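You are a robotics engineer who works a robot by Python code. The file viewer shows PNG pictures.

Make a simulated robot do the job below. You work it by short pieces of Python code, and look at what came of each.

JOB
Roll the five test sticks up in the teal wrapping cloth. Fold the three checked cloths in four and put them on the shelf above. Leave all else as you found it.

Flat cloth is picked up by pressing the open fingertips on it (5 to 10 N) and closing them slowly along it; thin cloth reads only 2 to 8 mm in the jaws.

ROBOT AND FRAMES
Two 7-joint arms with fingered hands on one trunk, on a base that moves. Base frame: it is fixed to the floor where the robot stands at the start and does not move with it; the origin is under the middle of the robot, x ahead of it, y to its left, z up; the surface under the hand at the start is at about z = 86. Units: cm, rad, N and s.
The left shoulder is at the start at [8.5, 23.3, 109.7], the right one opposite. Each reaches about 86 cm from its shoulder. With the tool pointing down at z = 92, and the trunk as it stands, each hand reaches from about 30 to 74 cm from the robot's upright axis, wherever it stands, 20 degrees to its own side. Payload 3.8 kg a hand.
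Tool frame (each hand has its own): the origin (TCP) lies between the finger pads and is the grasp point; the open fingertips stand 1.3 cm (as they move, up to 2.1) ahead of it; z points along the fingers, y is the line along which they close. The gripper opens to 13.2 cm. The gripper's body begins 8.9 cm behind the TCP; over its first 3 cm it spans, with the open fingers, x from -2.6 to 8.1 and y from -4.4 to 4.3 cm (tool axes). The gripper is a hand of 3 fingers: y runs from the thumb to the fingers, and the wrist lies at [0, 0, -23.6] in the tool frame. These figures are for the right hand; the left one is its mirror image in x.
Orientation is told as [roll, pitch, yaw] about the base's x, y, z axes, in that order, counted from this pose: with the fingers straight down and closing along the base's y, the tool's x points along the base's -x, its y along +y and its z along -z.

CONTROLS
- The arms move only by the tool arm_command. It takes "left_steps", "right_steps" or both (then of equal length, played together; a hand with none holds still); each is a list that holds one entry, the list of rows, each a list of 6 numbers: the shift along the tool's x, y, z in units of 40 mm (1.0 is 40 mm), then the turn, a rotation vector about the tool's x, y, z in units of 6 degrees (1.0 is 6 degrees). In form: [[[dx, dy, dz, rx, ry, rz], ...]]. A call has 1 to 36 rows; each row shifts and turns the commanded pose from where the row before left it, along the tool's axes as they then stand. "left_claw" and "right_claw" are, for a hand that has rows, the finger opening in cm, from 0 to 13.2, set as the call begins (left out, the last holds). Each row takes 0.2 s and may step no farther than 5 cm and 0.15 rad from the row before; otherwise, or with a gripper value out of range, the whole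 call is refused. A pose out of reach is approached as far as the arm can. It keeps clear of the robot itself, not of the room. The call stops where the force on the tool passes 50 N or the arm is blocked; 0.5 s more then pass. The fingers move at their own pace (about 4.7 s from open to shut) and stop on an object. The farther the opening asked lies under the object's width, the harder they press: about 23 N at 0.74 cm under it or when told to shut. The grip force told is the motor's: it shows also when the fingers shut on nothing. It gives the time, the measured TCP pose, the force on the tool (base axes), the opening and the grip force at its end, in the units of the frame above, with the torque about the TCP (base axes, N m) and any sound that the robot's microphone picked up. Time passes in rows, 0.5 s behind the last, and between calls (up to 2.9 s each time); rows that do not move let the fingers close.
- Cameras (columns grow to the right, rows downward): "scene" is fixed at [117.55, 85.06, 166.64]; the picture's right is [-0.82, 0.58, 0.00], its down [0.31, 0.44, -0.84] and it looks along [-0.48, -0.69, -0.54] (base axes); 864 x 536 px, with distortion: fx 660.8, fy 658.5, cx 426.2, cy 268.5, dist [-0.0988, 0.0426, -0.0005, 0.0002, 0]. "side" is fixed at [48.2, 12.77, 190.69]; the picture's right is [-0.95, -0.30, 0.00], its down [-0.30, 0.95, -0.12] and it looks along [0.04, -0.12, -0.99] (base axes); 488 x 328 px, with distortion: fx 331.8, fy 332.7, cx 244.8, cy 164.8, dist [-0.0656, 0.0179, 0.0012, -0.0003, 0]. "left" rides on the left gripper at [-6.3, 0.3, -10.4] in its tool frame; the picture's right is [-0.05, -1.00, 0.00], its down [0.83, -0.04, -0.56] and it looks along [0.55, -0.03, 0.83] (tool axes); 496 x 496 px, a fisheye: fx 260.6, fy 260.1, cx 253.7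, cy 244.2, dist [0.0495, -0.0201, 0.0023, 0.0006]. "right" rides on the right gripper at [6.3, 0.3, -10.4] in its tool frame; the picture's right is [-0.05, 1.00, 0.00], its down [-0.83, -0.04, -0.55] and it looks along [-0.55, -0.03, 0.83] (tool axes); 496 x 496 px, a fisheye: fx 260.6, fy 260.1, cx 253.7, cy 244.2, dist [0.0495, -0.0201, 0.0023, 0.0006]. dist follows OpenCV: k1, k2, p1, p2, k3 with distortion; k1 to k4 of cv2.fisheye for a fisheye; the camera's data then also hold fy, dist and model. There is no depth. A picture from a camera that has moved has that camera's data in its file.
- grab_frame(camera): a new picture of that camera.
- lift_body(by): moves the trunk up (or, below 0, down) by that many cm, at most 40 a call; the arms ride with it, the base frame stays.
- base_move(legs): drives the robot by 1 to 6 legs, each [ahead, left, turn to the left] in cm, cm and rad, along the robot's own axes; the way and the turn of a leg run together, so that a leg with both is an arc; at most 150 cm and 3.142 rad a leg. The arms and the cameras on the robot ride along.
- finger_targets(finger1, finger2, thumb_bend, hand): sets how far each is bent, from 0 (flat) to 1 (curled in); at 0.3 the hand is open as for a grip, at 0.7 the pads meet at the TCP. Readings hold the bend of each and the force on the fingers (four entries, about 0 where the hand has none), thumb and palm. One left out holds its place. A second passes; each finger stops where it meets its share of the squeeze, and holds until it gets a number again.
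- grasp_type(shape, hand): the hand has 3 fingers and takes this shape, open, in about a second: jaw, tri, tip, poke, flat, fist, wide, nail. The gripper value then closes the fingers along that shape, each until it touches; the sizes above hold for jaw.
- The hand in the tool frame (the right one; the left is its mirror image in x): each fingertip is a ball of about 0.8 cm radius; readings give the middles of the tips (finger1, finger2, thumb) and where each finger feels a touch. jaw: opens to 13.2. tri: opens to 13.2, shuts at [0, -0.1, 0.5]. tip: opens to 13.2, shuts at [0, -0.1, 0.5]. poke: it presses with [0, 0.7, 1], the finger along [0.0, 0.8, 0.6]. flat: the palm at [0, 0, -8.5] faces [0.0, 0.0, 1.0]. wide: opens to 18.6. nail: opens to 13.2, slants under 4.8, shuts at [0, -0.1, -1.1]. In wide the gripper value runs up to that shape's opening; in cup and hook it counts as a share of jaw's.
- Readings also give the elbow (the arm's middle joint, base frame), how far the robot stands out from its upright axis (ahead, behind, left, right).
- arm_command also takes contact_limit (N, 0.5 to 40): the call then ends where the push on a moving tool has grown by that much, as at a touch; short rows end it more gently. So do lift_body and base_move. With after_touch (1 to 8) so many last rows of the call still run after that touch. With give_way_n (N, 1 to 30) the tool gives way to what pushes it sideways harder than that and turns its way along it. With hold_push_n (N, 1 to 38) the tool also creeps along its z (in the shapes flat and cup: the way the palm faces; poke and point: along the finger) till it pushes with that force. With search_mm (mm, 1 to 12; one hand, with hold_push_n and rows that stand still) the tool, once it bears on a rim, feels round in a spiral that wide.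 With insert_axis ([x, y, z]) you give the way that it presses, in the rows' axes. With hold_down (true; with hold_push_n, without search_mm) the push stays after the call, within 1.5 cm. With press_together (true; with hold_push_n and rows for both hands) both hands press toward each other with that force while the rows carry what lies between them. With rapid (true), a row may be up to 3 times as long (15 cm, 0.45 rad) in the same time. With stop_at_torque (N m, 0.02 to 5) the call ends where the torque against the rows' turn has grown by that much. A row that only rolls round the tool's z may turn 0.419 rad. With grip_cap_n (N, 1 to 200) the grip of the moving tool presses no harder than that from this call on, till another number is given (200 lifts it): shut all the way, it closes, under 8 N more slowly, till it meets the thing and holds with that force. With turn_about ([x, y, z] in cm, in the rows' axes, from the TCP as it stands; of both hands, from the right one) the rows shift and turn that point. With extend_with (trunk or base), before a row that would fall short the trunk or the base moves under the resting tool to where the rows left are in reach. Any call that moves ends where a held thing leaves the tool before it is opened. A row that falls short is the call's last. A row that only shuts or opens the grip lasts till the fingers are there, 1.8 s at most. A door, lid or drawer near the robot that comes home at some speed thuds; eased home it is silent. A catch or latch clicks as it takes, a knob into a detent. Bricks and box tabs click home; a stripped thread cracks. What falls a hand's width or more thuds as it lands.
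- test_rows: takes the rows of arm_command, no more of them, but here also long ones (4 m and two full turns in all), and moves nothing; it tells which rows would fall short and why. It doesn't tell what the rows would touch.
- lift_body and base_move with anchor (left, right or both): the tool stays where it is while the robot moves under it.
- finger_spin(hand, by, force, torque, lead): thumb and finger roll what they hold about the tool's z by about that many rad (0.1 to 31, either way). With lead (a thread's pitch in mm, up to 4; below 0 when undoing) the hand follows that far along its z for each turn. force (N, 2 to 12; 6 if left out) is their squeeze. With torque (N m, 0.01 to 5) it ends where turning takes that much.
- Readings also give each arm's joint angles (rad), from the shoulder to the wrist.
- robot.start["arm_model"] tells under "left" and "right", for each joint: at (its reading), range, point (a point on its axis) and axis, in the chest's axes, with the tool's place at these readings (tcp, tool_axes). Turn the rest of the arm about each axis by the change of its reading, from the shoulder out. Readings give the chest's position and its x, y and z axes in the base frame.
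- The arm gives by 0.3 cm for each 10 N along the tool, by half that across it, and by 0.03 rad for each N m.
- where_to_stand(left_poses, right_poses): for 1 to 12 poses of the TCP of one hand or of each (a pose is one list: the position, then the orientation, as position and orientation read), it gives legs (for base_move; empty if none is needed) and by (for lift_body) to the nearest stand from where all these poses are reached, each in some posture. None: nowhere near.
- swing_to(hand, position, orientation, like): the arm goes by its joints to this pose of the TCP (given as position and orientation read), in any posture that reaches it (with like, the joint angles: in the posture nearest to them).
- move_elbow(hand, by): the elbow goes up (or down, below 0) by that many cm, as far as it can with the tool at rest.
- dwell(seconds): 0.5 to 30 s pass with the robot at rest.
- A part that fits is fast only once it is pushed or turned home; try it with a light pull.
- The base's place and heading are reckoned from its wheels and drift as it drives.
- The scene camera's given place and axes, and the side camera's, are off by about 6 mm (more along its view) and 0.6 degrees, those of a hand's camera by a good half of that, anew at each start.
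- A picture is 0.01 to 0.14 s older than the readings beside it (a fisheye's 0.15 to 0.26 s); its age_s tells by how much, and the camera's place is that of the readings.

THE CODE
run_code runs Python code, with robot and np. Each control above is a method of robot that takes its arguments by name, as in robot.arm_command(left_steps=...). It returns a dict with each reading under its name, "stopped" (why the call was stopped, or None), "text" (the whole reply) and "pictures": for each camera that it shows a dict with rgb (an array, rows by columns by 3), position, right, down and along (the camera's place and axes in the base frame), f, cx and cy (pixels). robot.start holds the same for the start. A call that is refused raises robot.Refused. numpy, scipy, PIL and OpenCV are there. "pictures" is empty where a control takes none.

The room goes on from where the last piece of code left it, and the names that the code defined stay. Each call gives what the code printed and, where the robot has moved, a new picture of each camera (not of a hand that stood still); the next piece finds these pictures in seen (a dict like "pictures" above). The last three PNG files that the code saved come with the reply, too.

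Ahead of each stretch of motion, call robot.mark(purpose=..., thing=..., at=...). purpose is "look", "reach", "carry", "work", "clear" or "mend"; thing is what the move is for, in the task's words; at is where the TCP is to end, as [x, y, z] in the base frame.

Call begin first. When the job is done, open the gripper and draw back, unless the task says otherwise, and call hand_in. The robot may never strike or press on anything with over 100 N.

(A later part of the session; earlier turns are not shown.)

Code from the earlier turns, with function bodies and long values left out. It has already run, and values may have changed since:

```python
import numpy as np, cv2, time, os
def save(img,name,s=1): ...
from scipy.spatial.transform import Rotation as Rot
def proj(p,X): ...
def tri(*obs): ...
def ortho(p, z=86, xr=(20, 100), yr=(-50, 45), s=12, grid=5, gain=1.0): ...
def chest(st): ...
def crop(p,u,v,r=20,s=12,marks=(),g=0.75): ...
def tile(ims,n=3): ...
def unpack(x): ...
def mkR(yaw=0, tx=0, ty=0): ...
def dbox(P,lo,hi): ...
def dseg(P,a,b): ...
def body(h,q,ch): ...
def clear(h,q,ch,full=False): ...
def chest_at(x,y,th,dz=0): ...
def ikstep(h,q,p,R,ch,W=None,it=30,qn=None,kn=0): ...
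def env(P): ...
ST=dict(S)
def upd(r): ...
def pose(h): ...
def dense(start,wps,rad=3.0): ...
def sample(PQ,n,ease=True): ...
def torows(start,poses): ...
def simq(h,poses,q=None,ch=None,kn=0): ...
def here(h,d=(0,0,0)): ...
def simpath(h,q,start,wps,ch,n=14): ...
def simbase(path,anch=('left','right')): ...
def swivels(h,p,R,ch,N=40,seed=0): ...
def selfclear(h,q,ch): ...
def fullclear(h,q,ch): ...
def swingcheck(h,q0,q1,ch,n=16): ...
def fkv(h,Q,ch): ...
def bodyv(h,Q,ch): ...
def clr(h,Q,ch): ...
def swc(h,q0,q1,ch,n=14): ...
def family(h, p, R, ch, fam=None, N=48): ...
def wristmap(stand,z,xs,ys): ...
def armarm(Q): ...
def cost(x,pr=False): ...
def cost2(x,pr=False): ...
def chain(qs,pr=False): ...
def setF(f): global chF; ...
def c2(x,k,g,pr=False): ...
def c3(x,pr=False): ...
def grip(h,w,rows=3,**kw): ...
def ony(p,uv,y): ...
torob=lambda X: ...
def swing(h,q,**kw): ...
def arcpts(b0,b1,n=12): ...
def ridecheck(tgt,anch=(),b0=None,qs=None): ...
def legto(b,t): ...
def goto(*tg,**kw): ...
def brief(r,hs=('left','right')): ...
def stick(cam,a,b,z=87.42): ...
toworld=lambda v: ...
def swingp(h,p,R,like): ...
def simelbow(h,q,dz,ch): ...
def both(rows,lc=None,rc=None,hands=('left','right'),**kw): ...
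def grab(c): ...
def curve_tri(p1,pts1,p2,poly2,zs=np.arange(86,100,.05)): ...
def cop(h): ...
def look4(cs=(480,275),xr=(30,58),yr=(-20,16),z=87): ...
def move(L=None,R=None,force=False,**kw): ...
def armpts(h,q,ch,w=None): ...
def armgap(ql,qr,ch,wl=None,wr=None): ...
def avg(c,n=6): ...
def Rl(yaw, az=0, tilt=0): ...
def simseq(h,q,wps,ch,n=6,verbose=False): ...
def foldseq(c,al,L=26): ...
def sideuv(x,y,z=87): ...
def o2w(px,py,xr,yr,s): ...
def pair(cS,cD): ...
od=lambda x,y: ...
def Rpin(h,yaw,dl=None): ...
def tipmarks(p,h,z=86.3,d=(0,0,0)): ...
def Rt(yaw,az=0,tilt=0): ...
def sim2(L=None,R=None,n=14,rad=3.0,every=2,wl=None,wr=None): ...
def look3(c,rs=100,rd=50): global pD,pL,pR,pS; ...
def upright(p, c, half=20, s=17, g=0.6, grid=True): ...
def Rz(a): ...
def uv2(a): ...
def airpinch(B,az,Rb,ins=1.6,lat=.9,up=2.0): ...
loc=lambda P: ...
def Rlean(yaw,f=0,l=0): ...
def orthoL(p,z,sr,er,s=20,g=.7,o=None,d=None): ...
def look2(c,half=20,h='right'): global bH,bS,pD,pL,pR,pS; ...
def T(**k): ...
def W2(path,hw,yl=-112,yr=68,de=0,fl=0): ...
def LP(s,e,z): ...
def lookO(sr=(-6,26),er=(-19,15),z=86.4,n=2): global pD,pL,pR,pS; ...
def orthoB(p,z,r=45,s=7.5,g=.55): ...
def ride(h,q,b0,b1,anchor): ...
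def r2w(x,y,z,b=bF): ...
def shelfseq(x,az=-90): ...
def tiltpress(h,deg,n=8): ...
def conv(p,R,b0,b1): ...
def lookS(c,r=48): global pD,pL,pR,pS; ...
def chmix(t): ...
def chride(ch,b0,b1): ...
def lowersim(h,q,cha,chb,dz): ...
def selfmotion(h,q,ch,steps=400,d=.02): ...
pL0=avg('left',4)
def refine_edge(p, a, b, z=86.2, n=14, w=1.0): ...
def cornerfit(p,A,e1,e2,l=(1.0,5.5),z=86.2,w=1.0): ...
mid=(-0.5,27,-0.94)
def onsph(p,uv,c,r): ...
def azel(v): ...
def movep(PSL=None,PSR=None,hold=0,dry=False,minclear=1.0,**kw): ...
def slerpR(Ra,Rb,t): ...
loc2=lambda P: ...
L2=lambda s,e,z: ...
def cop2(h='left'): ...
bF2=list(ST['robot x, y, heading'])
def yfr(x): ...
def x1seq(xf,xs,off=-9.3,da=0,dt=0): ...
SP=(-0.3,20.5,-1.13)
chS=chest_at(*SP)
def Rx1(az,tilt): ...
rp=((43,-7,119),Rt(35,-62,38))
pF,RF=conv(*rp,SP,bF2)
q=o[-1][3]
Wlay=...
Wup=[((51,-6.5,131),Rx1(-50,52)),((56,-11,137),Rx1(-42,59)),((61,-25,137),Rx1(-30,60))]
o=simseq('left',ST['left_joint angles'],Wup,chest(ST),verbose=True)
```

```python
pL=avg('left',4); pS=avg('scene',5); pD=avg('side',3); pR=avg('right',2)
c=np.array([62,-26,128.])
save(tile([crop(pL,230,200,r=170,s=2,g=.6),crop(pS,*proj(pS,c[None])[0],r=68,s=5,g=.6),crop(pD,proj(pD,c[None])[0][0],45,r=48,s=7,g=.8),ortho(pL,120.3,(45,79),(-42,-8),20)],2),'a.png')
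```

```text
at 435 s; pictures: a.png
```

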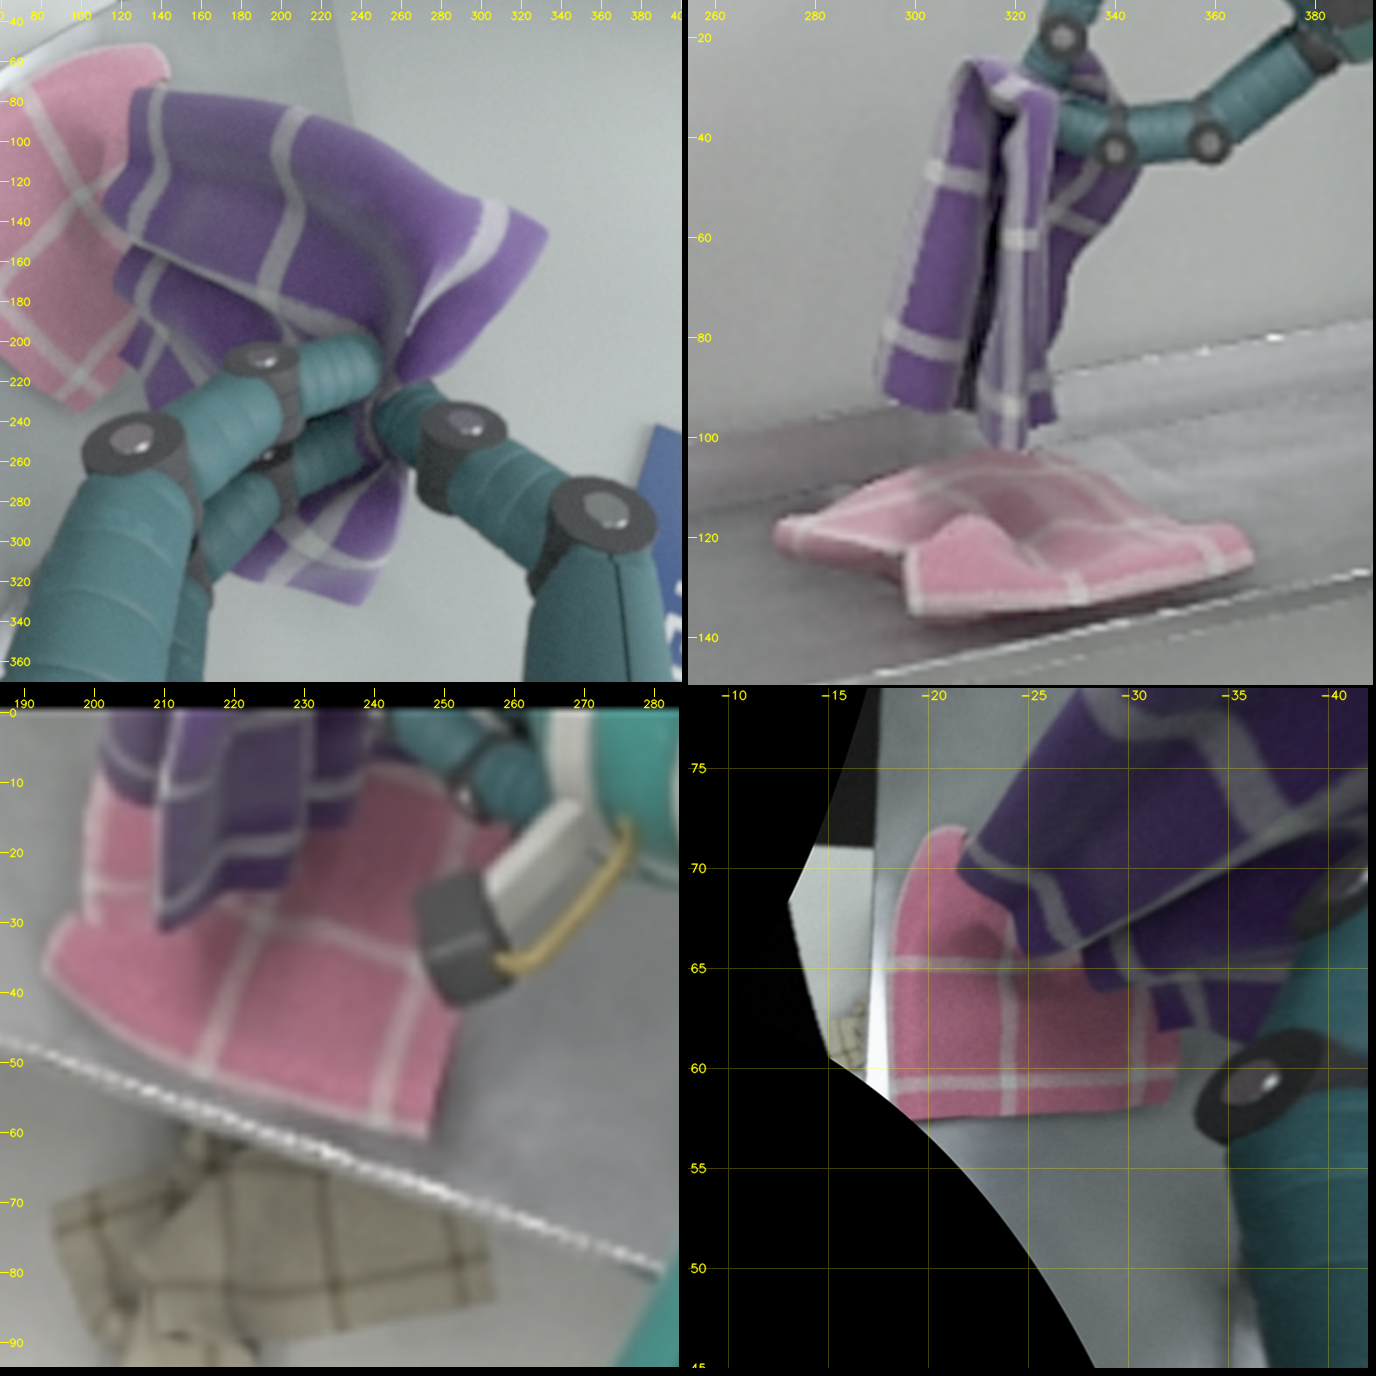

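```python
print(T(L=(127,74),S=(318,103),D=(209.5,31)),T(L=(118,208),S=(327.5,97)),T(S=(293,92),D=(201,10)),pose('left')[0])
Wlay=[((58.5,-24.7,134.3),Rx1(-27,60)),((53,-24.7,131.6),Rx1(-25,59)),((49,-24.6,129.1),Rx1(-23,58)),((45.8,-24.5,126),Rx1(-21,56)),((43.8,-24.5,123.3),Rx1(-20,55))]
for dz in (0,3):
    q1=simelbow('left',ST['left_joint angles'],dz,chest(ST)) if dz else ST['left_joint angles']
    o=simseq('left',q1,Wlay+[((38,-21,127),Rx1(-35,55))],chest(ST),verbose=True)
```

```text
(array([ 66.15, -19.91, 126.29]), [0.36, 0.24, 0.34]) (array([ 60.51, -28.23, 124.24]), [0.28, 0.28]) (array([ 69.03, -23.76, 127.69]), [0.34, 0.34]) [ 60.97 -24.93 136.97]
   l [ 58.5 -24.7 134.3] ((11.8, 'wall', 'hand'), 0.0, np.float64(0.2)) [ 2.54  1.07 -1.21  1.17 -2.27  1.81  1.05] [ 47.   7. 128.]
   l [ 53.  -24.7 131.6] ((11.1, 'wall', 'hand'), 0.0, np.float64(0.06)) [ 2.52  1.03 -1.2   1.32 -2.25  1.95  1.23] [ 46.   6. 127.]
   l [ 49.  -24.6 129.1] ((10.6, 'wall', 'hand'), 0.0, np.float64(0.06)) [ 2.64  1.01 -1.43  1.41 -2.06  1.94  1.44] [ 45.   7. 130.]
   l [ 45.8 -24.5 126. ] ((8.5, 'shelf', 'hand'), 0.0, np.float64(0.03)) [ 2.65  0.97 -1.49  1.47 -1.96  1.98  1.6 ] [ 44.   6. 130.]
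   l [ 43.8 -24.5 123.3] ((6.0, 'shelf', 'hand'), 0.0, np.float64(0.03)) [ 2.66  0.95 -1.54  1.53 -1.9   1.97  1.72] [ 43.   5. 130.]
   l [ 38 -21 127] ((7.2, 'shelf', 'hand'), 0.0, np.float64(0.04)) [ 2.75  1.03 -1.42  1.73 -1.79  1.96  1.64] [ 44.   9. 132.]
   l [ 58.5 -24.7 134.3] ((11.8, 'wall', 'hand'), 0.0, np.float64(0.22)) [ 2.74  1.09 -1.6   1.17 -2.02  1.67  1.15] [ 46.  10. 131.]
   l [ 53.  -24.7 131.6] ((11.1, 'wall', 'hand'), 0.0, np.float64(0.22)) [ 2.74  1.06 -1.59  1.32 -1.99  1.78  1.33] [ 45.   9. 131.]
   l [ 49.  -24.6 129.1] ((10.6, 'wall', 'hand'), 0.0, np.float64(0.14)) [ 2.73  1.01 -1.59  1.41 -1.96  1.87  1.48] [ 44.   8. 131.]
   l [ 45.8 -24.5 126. ] ((8.5, 'shelf', 'hand'), 0.0, np.float64(0.08)) [ 2.7   0.97 -1.58  1.47 -1.91  1.93  1.62] [ 43.   7. 131.]
   l [ 43.8 -24.5 123.3] ((6.0, 'shelf', 'hand'), 0.0, np.float64(0.05)) [ 2.68  0.95 -1.57  1.53 -1.88  1.96  1.72] [ 43.   6. 130.]
   l [ 38 -21 127] ((7.2, 'shelf', 'hand'), 0.0, np.float64(0.05)) [ 2.77  1.03 -1.45  1.73 -1.77  1.94  1.64] [ 44.   9. 132.]
at 435 s; pictures: none, as the robot has not moved
```

```python
Wlay=[((58.8,-25.2,134.0),Rx1(-27,60)),((53,-25.3,131.5),Rx1(-25,59)),((49,-25.3,129.1),Rx1(-23,58)),((45.8,-25.2,126),Rx1(-22,56)),((43.8,-25.2,123.3),Rx1(-22,55))]
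robot.mark(purpose='carry',thing='purple checked cloth',at=[43.8,-25.2,123.3])
r=upd(robot.move_elbow(hand='left',by=3.5)); brief(r,('left',))
o=simseq('left',ST['left_joint angles'],Wlay,chest(ST),verbose=True)
assert min(x[2] for x in o)>.04
move(L=Wlay,n=13,rad=2,hold=1)
pL=avg('left',4); pS=avg('scene',5); pD=avg('side',3)
c=np.array([50,-26,121.])
save(tile([crop(pL,230,200,r=170,s=2,g=.6),crop(pS,*proj(pS,c[None])[0],r=68,s=5,g=.6),crop(pD,proj(pD,c[None])[0][0],48,r=48,s=7,g=.8),ortho(pL,120.5,(38,72),(-42,-8),20)],2),'a.png')
```

```text
t 436.0 stopped: None
  left [ 60.95 -24.96 137.1 ] [-59.9   3.3  61.7] F [-0.8, -0.1, -0.2] w 0.0 gf 22.8 elb [ 44.  10. 132.] q [ 2.8   1.07 -1.69  1.01 -1.94  1.55  0.99] (12.1, 'wall', 'hand')
   l [ 58.8 -25.2 134. ] ((11.3, 'wall', 'hand'), 0.0, np.float64(0.17)) [ 2.79  1.08 -1.71  1.16 -1.96  1.61  1.17] [ 45.  10. 132.]
   l [ 53.  -25.3 131.5] ((10.5, 'wall', 'hand'), 0.0, np.float64(0.17)) [ 2.79  1.04 -1.71  1.3  -1.93  1.72  1.35] [ 44.   9. 132.]
   l [ 49.  -25.3 129.1] ((9.9, 'wall', 'hand'), 0.0, np.float64(0.18)) [ 2.79  0.99 -1.7   1.38 -1.9   1.8   1.49] [ 43.   8. 132.]
   l [ 45.8 -25.2 126. ] ((8.5, 'shelf', 'hand'), 0.0, np.float64(0.16)) [ 2.77  0.96 -1.69  1.46 -1.85  1.85  1.62] [ 42.   7. 132.]
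   l [ 43.8 -25.2 123.3] ((6.0, 'shelf', 'hand'), 0.0, np.float64(0.14)) [ 2.74  0.95 -1.68  1.53 -1.82  1.86  1.71] [ 42.   7. 132.]
t 439.2 stopped: None
  left [ 43.78 -25.35 123.24] [-55.    3.7  70.6] F [-0.7, -0.2, 0.1] w 0.0 gf 22.7 elb [ 42.   6. 131.] q [ 2.72  0.95 -1.64  1.52 -1.85  1.89  1.72] (5.9, 'shelf', 'hand')
at 439 s; pictures: scene, left, side, a.png
```

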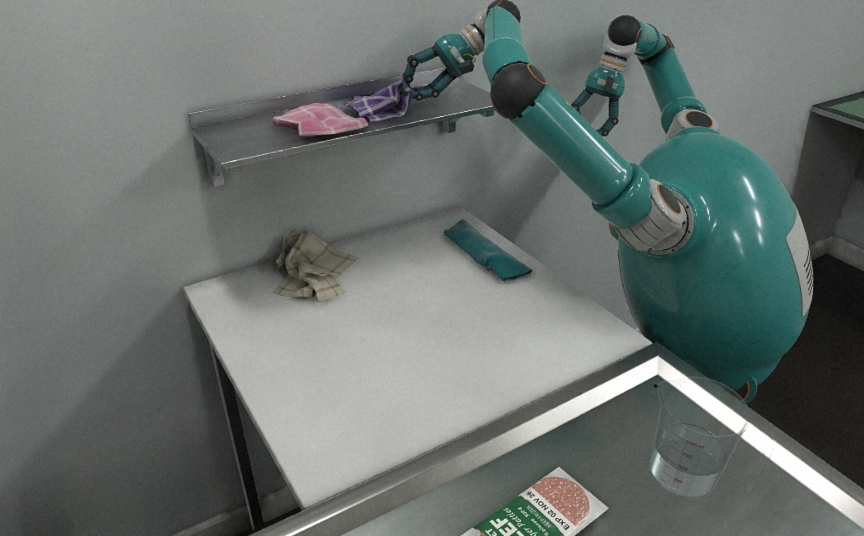

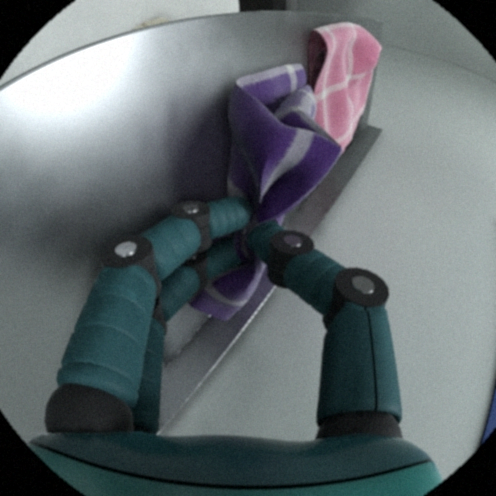

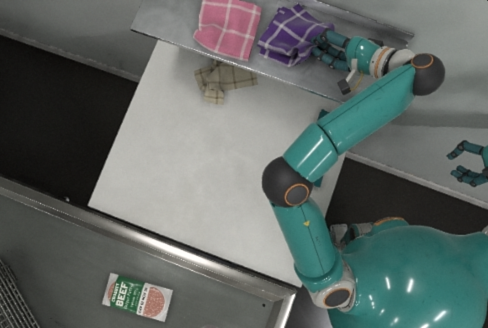

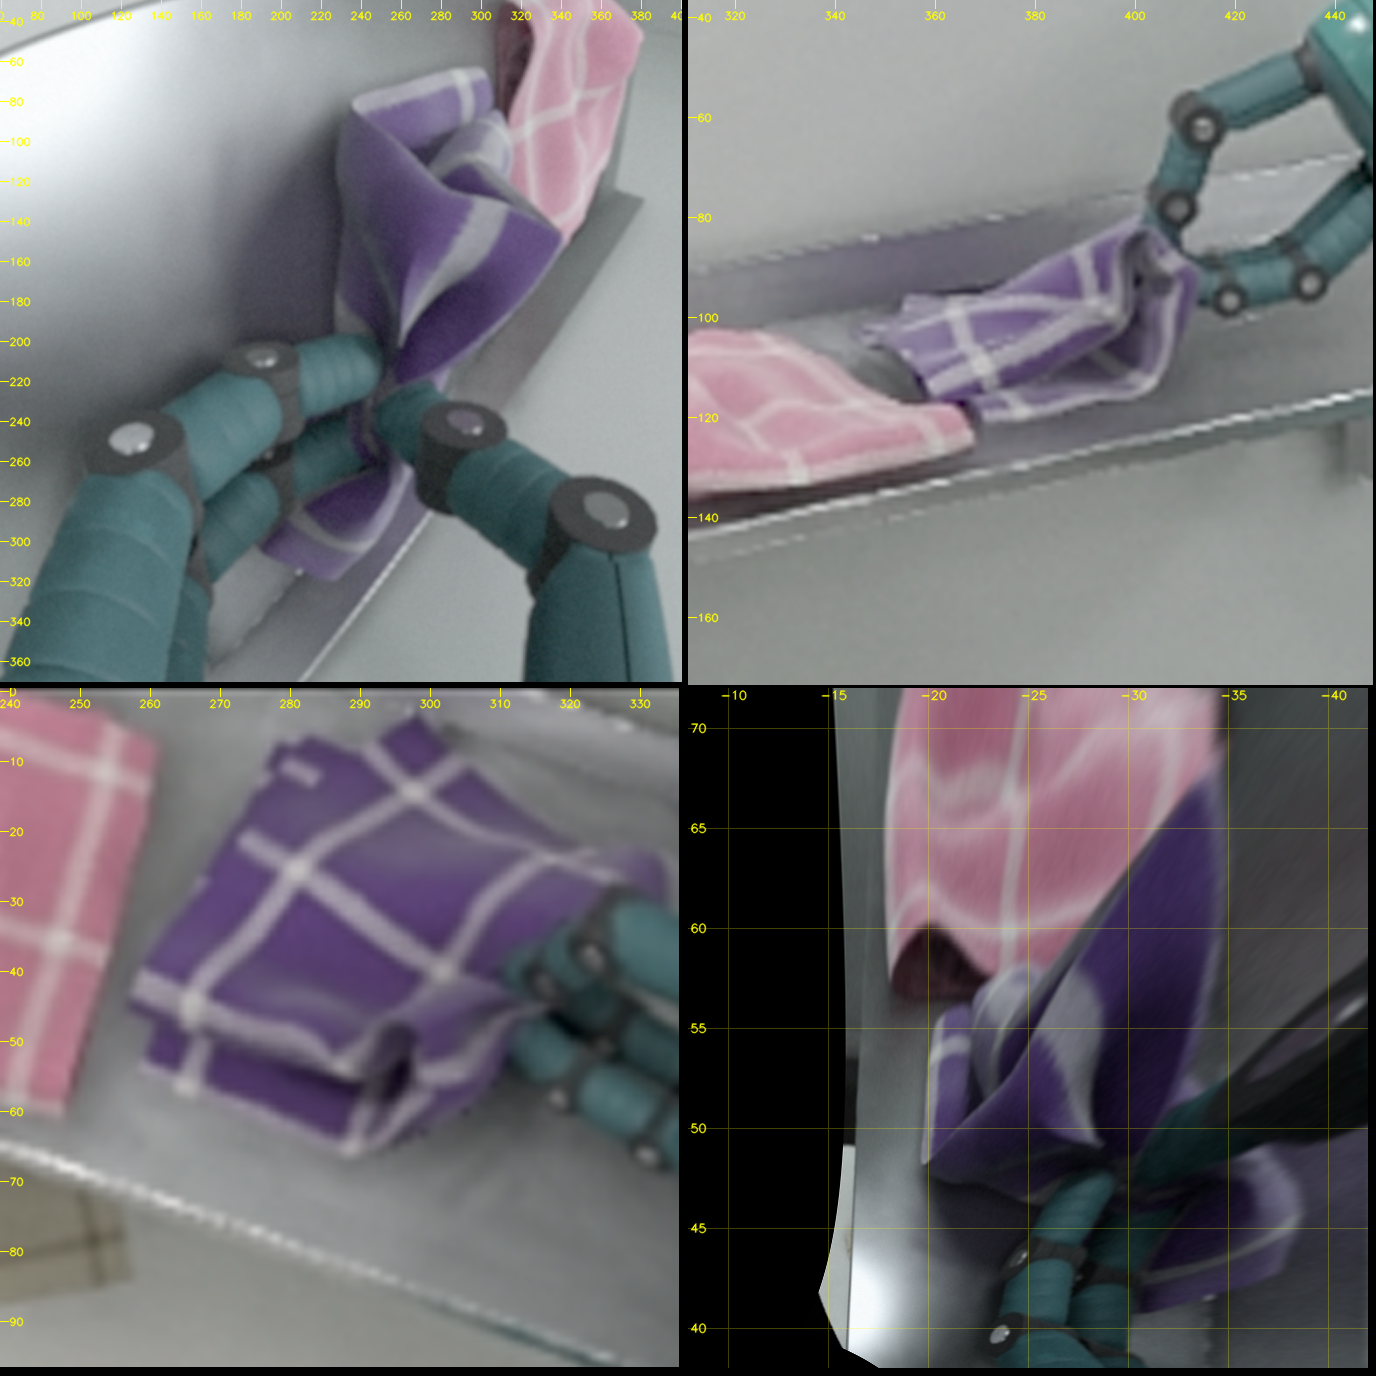

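```python
pl,RL=pose('left')
for sg in (1,-1):
    Rr_=RL@Rot.from_euler('z',sg*28,degrees=True).as_matrix(); print(sg,(-Rr_[:,0]).round(2))
Rr_=RL@Rot.from_euler('z',-28,degrees=True).as_matrix()
if (-Rr_[:,0])[2]>0: Rr_=RL@Rot.from_euler('z',28,degrees=True).as_matrix()
W=[(pl+[-.8,0,-.4],Rr_)]
o=simseq('left',ST['left_joint angles'],W,chest(ST),verbose=True)
move(L=W,n=5,hold=1)
def lookP(c=(50,-26,121.)):
    global pL,pS,pD
    pL=avg('left',4); pS=avg('scene',5); pD=avg('side',3); c=np.array(c,float)
    save(tile([crop(pL,260,180,r=170,s=2,g=.6),crop(pS,*proj(pS,c[None])[0],r=56,s=6,g=.6),crop(pD,proj(pD,c[None])[0][0],max(44,proj(pD,c[None])[0][1]),r=48,s=7,g=.8),ortho(pD,120.7,(c[0]-17,c[0]+17),(-42,-8),20,gain=1.3)],2),'a.png')
lookP()
```

```text
1 [0.55 0.76 0.33]
-1 [ 0.03  0.9  -0.44]
   l [ 43.  -25.4 122.8] ((4.4, 'shelf', 'cam'), 0.0, np.float64(0.09)) [ 2.69  0.93 -1.6   1.53 -1.86  1.92  2.22] [ 42.   5. 131.]
t 440.6 stopped: None
  left [ 42.97 -25.32 122.83] [-50.6  26.   87.8] F [-0.5, -0.2, 0.0] w 0.0 gf 23.1 elb [ 42.   5. 131.] q [ 2.68  0.93 -1.59  1.54 -1.87  1.92  2.22] (4.4, 'shelf', 'cam')
at 441 s; pictures: scene, left, side, a.png
```

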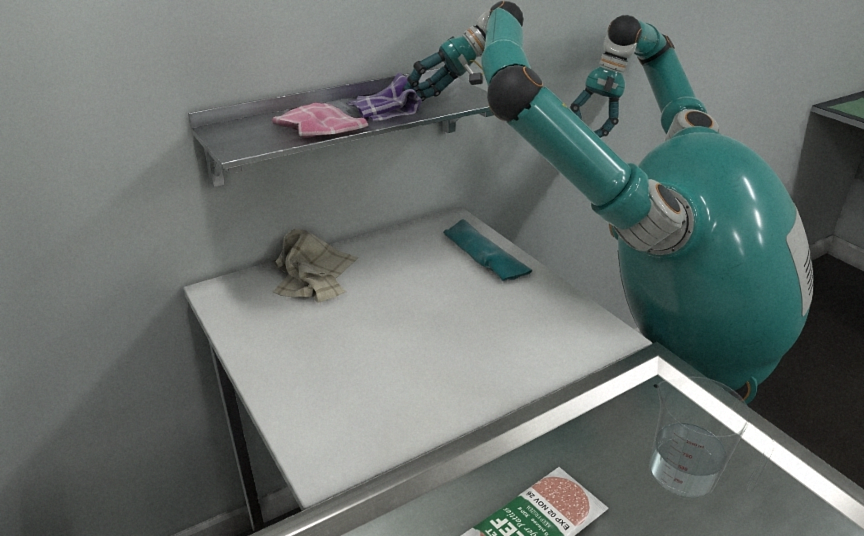

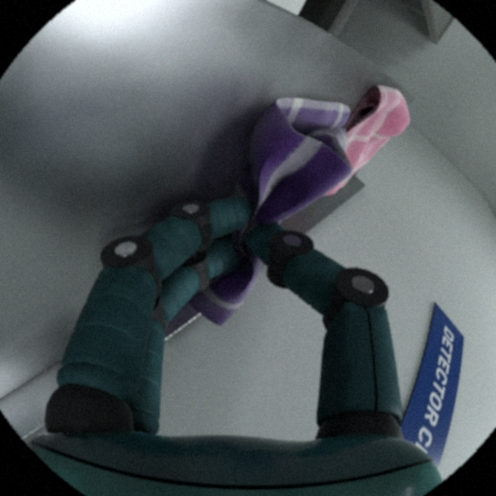

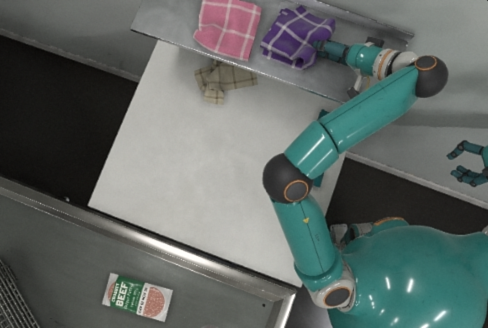

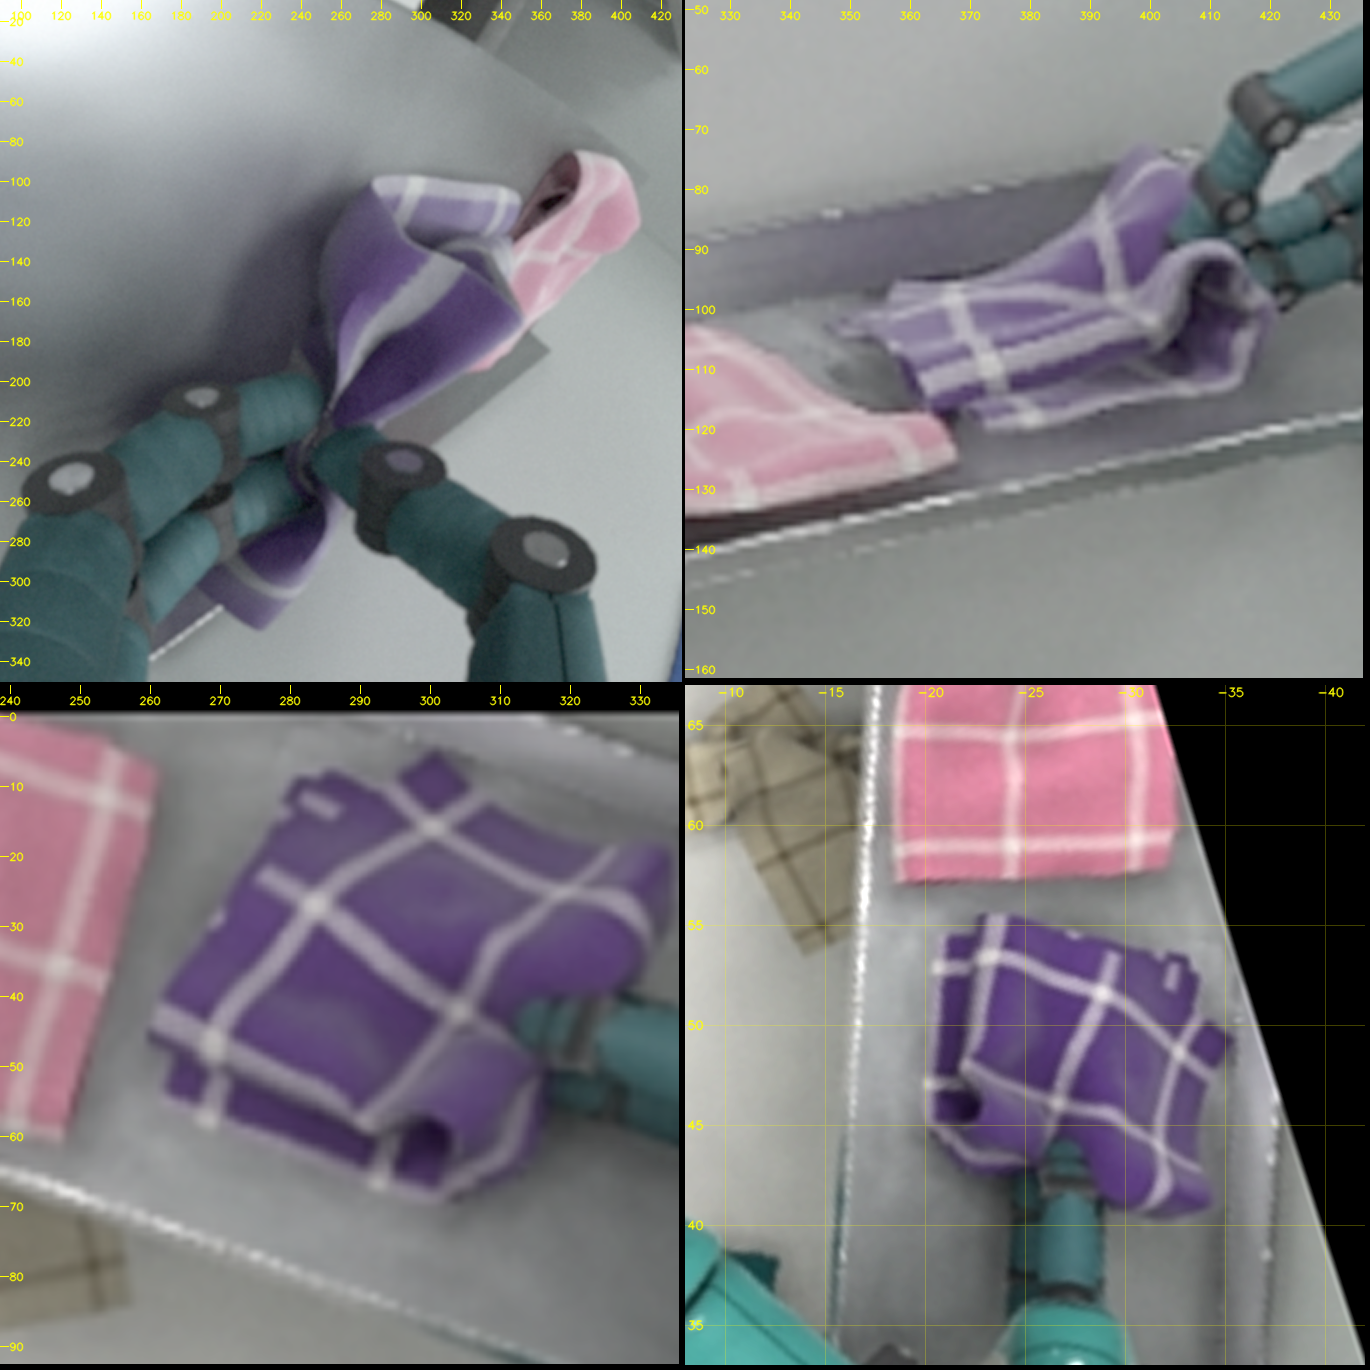

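```python
pl,RL=pose('left')
W=[(pl+[-3.2,.8,.4],RL),(pl+[-5.5,3,4],Rx1(-32,55)@Rot.from_euler('z',-14,degrees=True).as_matrix())]
o=simseq('left',ST['left_joint angles'],W,chest(ST),verbose=True)
robot.mark(purpose='clear',thing='purple checked cloth',at=[float(v) for v in W[-1][0].round(1)])
movep([(pl+[0,0,.2],RL),(pl+[0,0,.35],RL)],None,hold=2,left_claw=2.2)
move(L=W,n=7,rad=1.5)
lookP()
```

```text
l [ 39.8 -24.5 123.2] ((4.6, 'shelf', 'cam'), 0.0, np.float64(0.03)) [ 2.71  0.89 -1.57  1.56 -1.83  1.98  2.27] [ 41.   5. 131.]
   l [ 37.5 -22.3 126.8] ((6.2, 'shelf', 'cam'), 0.0, np.float64(0.04)) [ 2.79  0.96 -1.51  1.65 -1.77  1.94  1.92] [ 42.   8. 133.]
sim left (4.6, 'shelf', 'cam') 0.0 margin 0.08 [ 2.69  0.93 -1.59  1.53 -1.87  1.93  2.21]
t 441.5 stopped: None
  left [ 43.   -25.32 123.2 ] [-50.6  26.   87.8] F [-1.0, 0.3, -0.1] w 2.48 gf 0.0 elb [ 42.   6. 131.] q [ 2.69  0.93 -1.59  1.53 -1.87  1.92  2.21] (4.7, 'shelf', 'cam')
t 443.3 stopped: None
  left [ 37.47 -22.35 126.85] [-53.5  14.7  68.7] F [-0.8, -0.3, 0.1] w 2.36 gf 0.0 elb [ 42.   8. 133.] q [ 2.79  0.96 -1.52  1.65 -1.76  1.93  1.92] (9.5, 'shelf', 'hand')
at 443 s; pictures: scene, left, side, a.png
```

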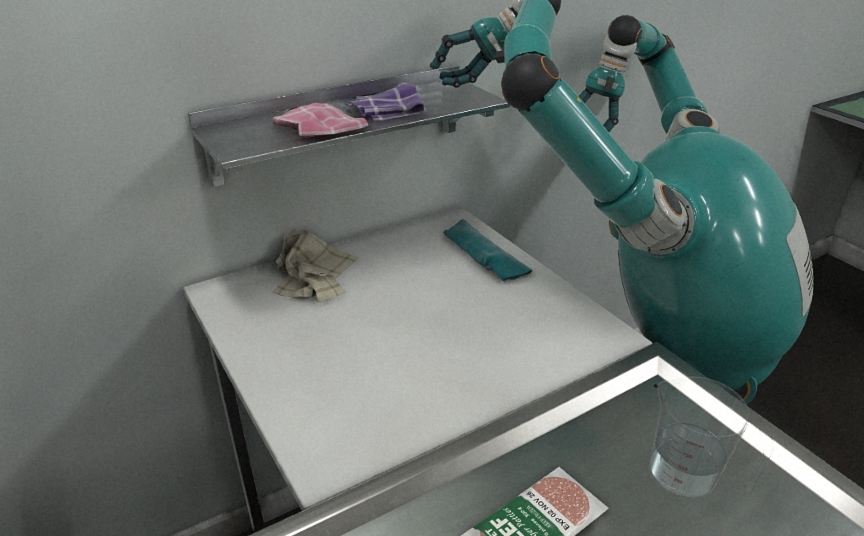

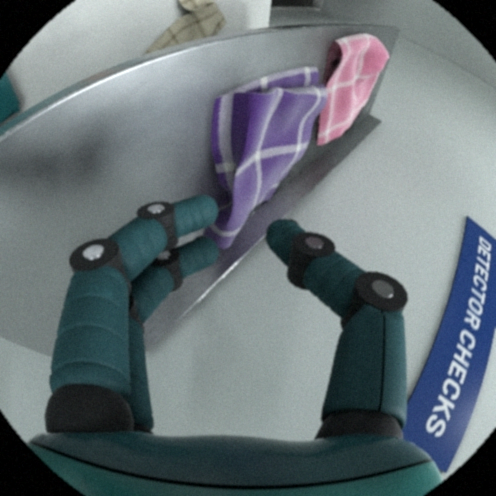

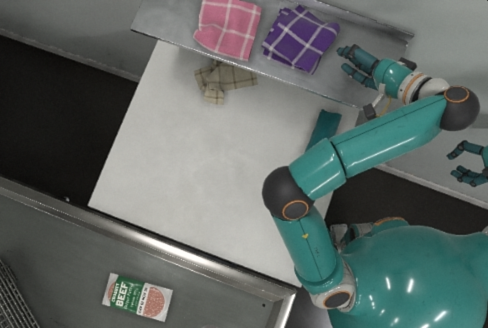

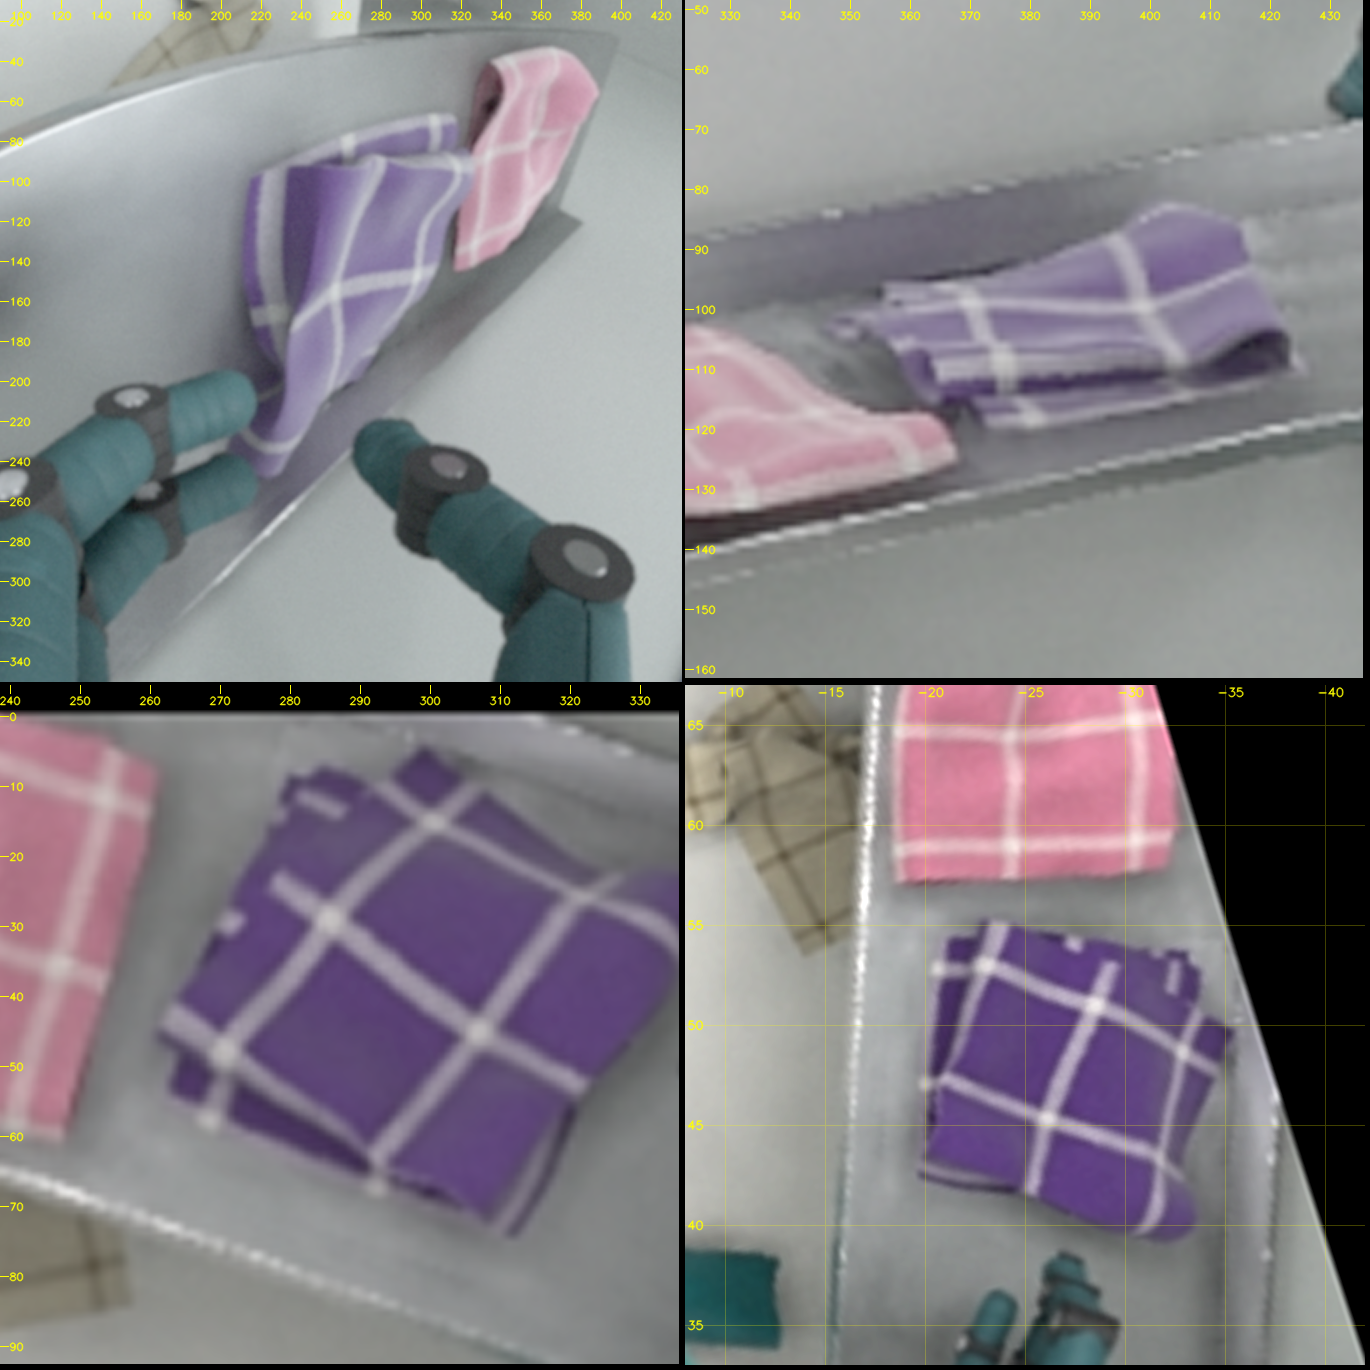

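```python
pS=avg('scene',10); pD=avg('side',8)
for k,v in {'corner':((344.5,290.8),(203,283)),'far end':((317,301),(234,264)),'cross':((331.5,286),(219,286)),'edge line':((338,283.5),(212,292)),'arch':((331,275),(223,302)),'flat corner':((357,257.5),(194,335))}.items():
    print(k,tri((pS,v[0]),(pL0,v[1])))
ch=chest(ST)
W=[((42,-9,127),Rx1(-48,50)),((50,-4,112),Rx1(-40,45)),((55,-14,97),Rx1(-22,52))]
o=simseq('left',ST['left_joint angles'],W+[((62,-20,90),Rx1(-8,60)),((67,-20.5,89.5),Rx1(-8,60))],ch,verbose=True)
save(tile([crop(pD,222,84,r=36,s=10,g=.7),crop(pS,325,280,r=30,s=12,g=.6)],2),'a.png')
```

```text
corner (array([ 66.39, -14.62,  88.24]), [0.01, 0.01])
far end (array([ 72.34, -14.76,  87.95]), [0.24, 0.24])
cross (array([ 68.65, -15.56,  89.77]), [0.08, 0.08])
edge line (array([ 66.96, -16.15,  89.41]), [0.0, 0.0])
arch (array([ 67.74, -17.63,  91.  ]), [0.08, 0.08])
flat corner (array([ 58.68, -22.93,  89.21]), [0.13, 0.13])
   l [ 42  -9 127] ((9.8, 'shelf', 'hand'), 0.0, np.float64(0.09)) [ 2.87  1.47 -1.36  2.05 -1.52  1.88  1.42] [ 51.  22. 129.]
   l [ 50  -4 112] ((13.1, 'shelf', 'hand'), 0.0, np.float64(0.1)) [ 2.65  1.86 -1.49  2.41 -1.66  1.73  1.51] [ 54.  30. 121.]
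   l [ 55 -14  97] ((7.8, 'shelf', 'fore'), 0.0, np.float64(0.09)) [ 2.26  1.45 -1.77  2.24 -2.21  1.65  2.09] [ 55.  16. 120.]
   l [ 62 -20  90] ((5.5, 'table', 'hand'), 0.0, np.float64(0.35)) [ 2.07  1.16 -1.86  1.77 -2.35  1.64  2.24] [ 53.   7. 115.]
   l [ 67.  -20.5  89.5] ((5.0, 'table', 'hand'), 0.0, np.float64(0.43)) [ 2.04  1.19 -1.87  1.64 -2.38  1.51  2.16] [ 53.   8. 114.]
at 443 s; pictures: a.png
```

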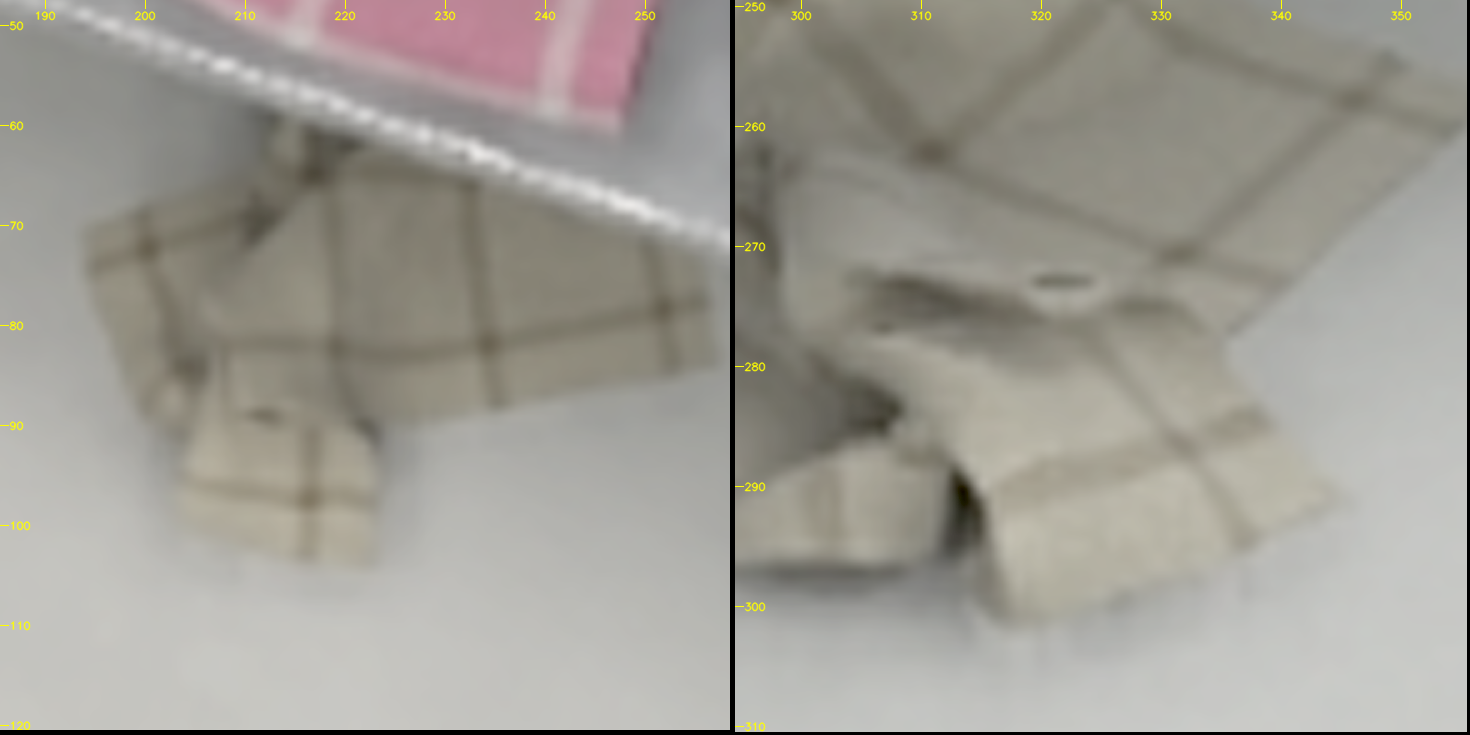

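```python
for k,v in {'corner':((344.5,290.8),(223,104.3)),'line end':((337,295),(216,103.5)),'far end':((317,301),(203.5,100)),'cross':((331.5,286.3),(216.5,97.3)),'edge line':((338,283.5),(223,97.8)),'arch':((332,275),(222.5,90.5)),'flat corner':((357,257.5),(257,84)),'fc cross':((346,258),(251.5,78.5)),'fc cross2':((332,271),(234.5,82.3)),'fc edge2':((341,273),(235.3,88.3)),'fc cross3':((326,247.5),(250,61)),'mid':((311,262),(233,66)),'3rd corner':((272.5,291),(193.5,70.5))}.items():
    print(k,T(S=v[0],D=v[1]))
```

```text
corner (array([ 65.  , -17.22,  86.17]), [0.05, 0.05])
line end (array([ 67.17, -16.71,  86.29]), [0.06, 0.06])
far end (array([ 71.58, -16.75,  86.46]), [0.13, 0.13])
cross (array([ 67.42, -18.39,  87.63]), [0.03, 0.03])
edge line (array([ 65.48, -19.02,  87.2 ]), [0.05, 0.05])
arch (array([ 66.01, -20.76,  88.65]), [0.1, 0.1])
flat corner (array([ 56.29, -27.04,  86.27]), [0.01, 0.01])
fc cross (array([ 58.51, -28.27,  86.31]), [0.06, 0.06])
fc cross2 (array([ 63.57, -25.47,  86.17]), [0.02, 0.02])
fc edge2 (array([ 62.58, -23.39,  86.45]), [0.13, 0.13])
fc cross3 (array([ 60.66, -33.66,  87.13]), [0.05, 0.05])
mid (array([ 65.81, -30.78,  86.47]), [0.14, 0.14])
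3rd corner (array([ 77.76, -25.36,  86.5 ]), [0.07, 0.07])
at 443 s; pictures: none, as the robot has not moved
```

```python
def Rth(az,tilt): return Rt(az-90,az,tilt)   # thumb underneath
Rg=Rth(3,44)
W=[((45,-10,127),Rt(20,-48,50)),((54,-6,117),Rt(-25,-35,45)),((57,-9,103),Rt(-65,-15,44)),((58.5,-19,92),Rg)]
o=simseq('left',ST['left_joint angles'],W+[((67.5,-20.3,88.6),Rg),((66,-14,94),Rg),((62,-7,106),Rth(-10,40)),((56,-7,120),Rth(-25,42))],ch,verbose=True)
Q=sim2(L=W,n=26,every=3,wl=2.4,wr=2.4)
```

```text
l [ 45 -10 127] ((9.6, 'shelf', 'hand'), 0.0, np.float64(0.09)) [ 2.86  1.52 -1.41  2.01 -1.57  1.83  0.87] [ 51.  22. 128.]
   l [ 54  -6 117] ((12.2, 'shelf', 'hand'), 0.0, np.float64(0.13)) [ 2.71  1.77 -1.53  2.17 -1.69  1.79 -0.06] [ 54.  28. 123.]
   l [ 57  -9 103] ((3.7, 'shelf', 'cam'), 0.0, np.float64(0.23)) [ 2.46  1.61 -1.76  2.19 -1.92  1.71 -0.58] [ 55.  22. 122.]
   l [ 58.5 -19.   92. ] ((1.7, 'shelf', 'fore'), 0.0, np.float64(0.32)) [ 2.24  1.14 -1.89  1.67 -1.92  1.61 -0.97] [ 51.   7. 119.]
   l [ 67.5 -20.3  88.6] ((4.7, 'shelf', 'fore'), 0.0, np.float64(0.46)) [ 2.13  1.14 -1.92  1.4  -1.97  1.41 -1.16] [ 52.   7. 116.]
   l [ 66 -14  94] ((4.0, 'shelf', 'fore'), 0.0, np.float64(0.46)) [ 2.27  1.36 -1.93  1.71 -1.98  1.54 -1.13] [ 54.  13. 120.]
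   l [ 62  -7 106] ((2.6, 'shelf', 'fore'), 0.0, np.float64(0.3)) [ 2.56  1.69 -1.82  2.02 -1.85  1.71 -1.46] [ 55.  24. 122.]
   l [ 56  -7 120] ((3.1, 'shelf', 'cam'), 0.0, np.float64(0.12)) [ 2.81  1.64 -1.64  1.95 -1.68  1.89 -1.76] [ 53.  25. 125.]
l [ 40. -18. 127.] q[ 2.82  1.17 -1.49  1.85 -1.71  1.89  1.59] e0.0 (10.3, 'shelf', 'hand') self18 |  (26.3, 'fore', 'fore')
l [ 43. -13. 127.] q[ 2.84  1.41 -1.44  1.98 -1.63  1.84  1.14] e0.0 (13.3, 'shelf', 'hand') self19 |  (32.9, 'fore', 'fore')
l [ 47.  -9. 125.] q[ 2.83  1.57 -1.43  2.04 -1.58  1.82  0.68] e0.0 (14.6, 'shelf', 'hand') self20 |  (33.9, 'upper', 'upper')
l [ 51.  -7. 121.] q[ 2.77  1.68 -1.48  2.11 -1.62  1.81  0.27] e0.0 (13.0, 'shelf', 'hand') self21 |  (33.9, 'upper', 'upper')
l [ 54.  -6. 116.] q[ 2.69  1.76 -1.54  2.17 -1.7   1.78 -0.1 ] e0.0 (11.5, 'shelf', 'hand') self21 |  (33.9, 'upper', 'upper')
l [ 56.  -8. 110.] q[ 2.58  1.71 -1.64  2.2  -1.79  1.74 -0.36] e0.0 (7.1, 'shelf', 'cam') self21 |  (33.9, 'upper', 'upper')
l [ 57.  -9. 103.] q[ 2.46  1.61 -1.76  2.18 -1.91  1.71 -0.58] e0.0 (3.7, 'shelf', 'cam') self21 |  (33.9, 'upper', 'upper')
l [ 58. -16.  95.] q[ 2.3   1.28 -1.86  1.85 -1.93  1.64 -0.83] e0.0 (2.3, 'shelf', 'fore') self19 |  (34.0, 'upper', 'upper')
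l [ 58. -19.  92.] q[ 2.24  1.14 -1.89  1.67 -1.92  1.61 -0.97] e0.0 (3.8, 'shelf', 'fore') self18 |  (34.0, 'upper', 'upper')
at 443 s; pictures: none, as the robot has not moved
```

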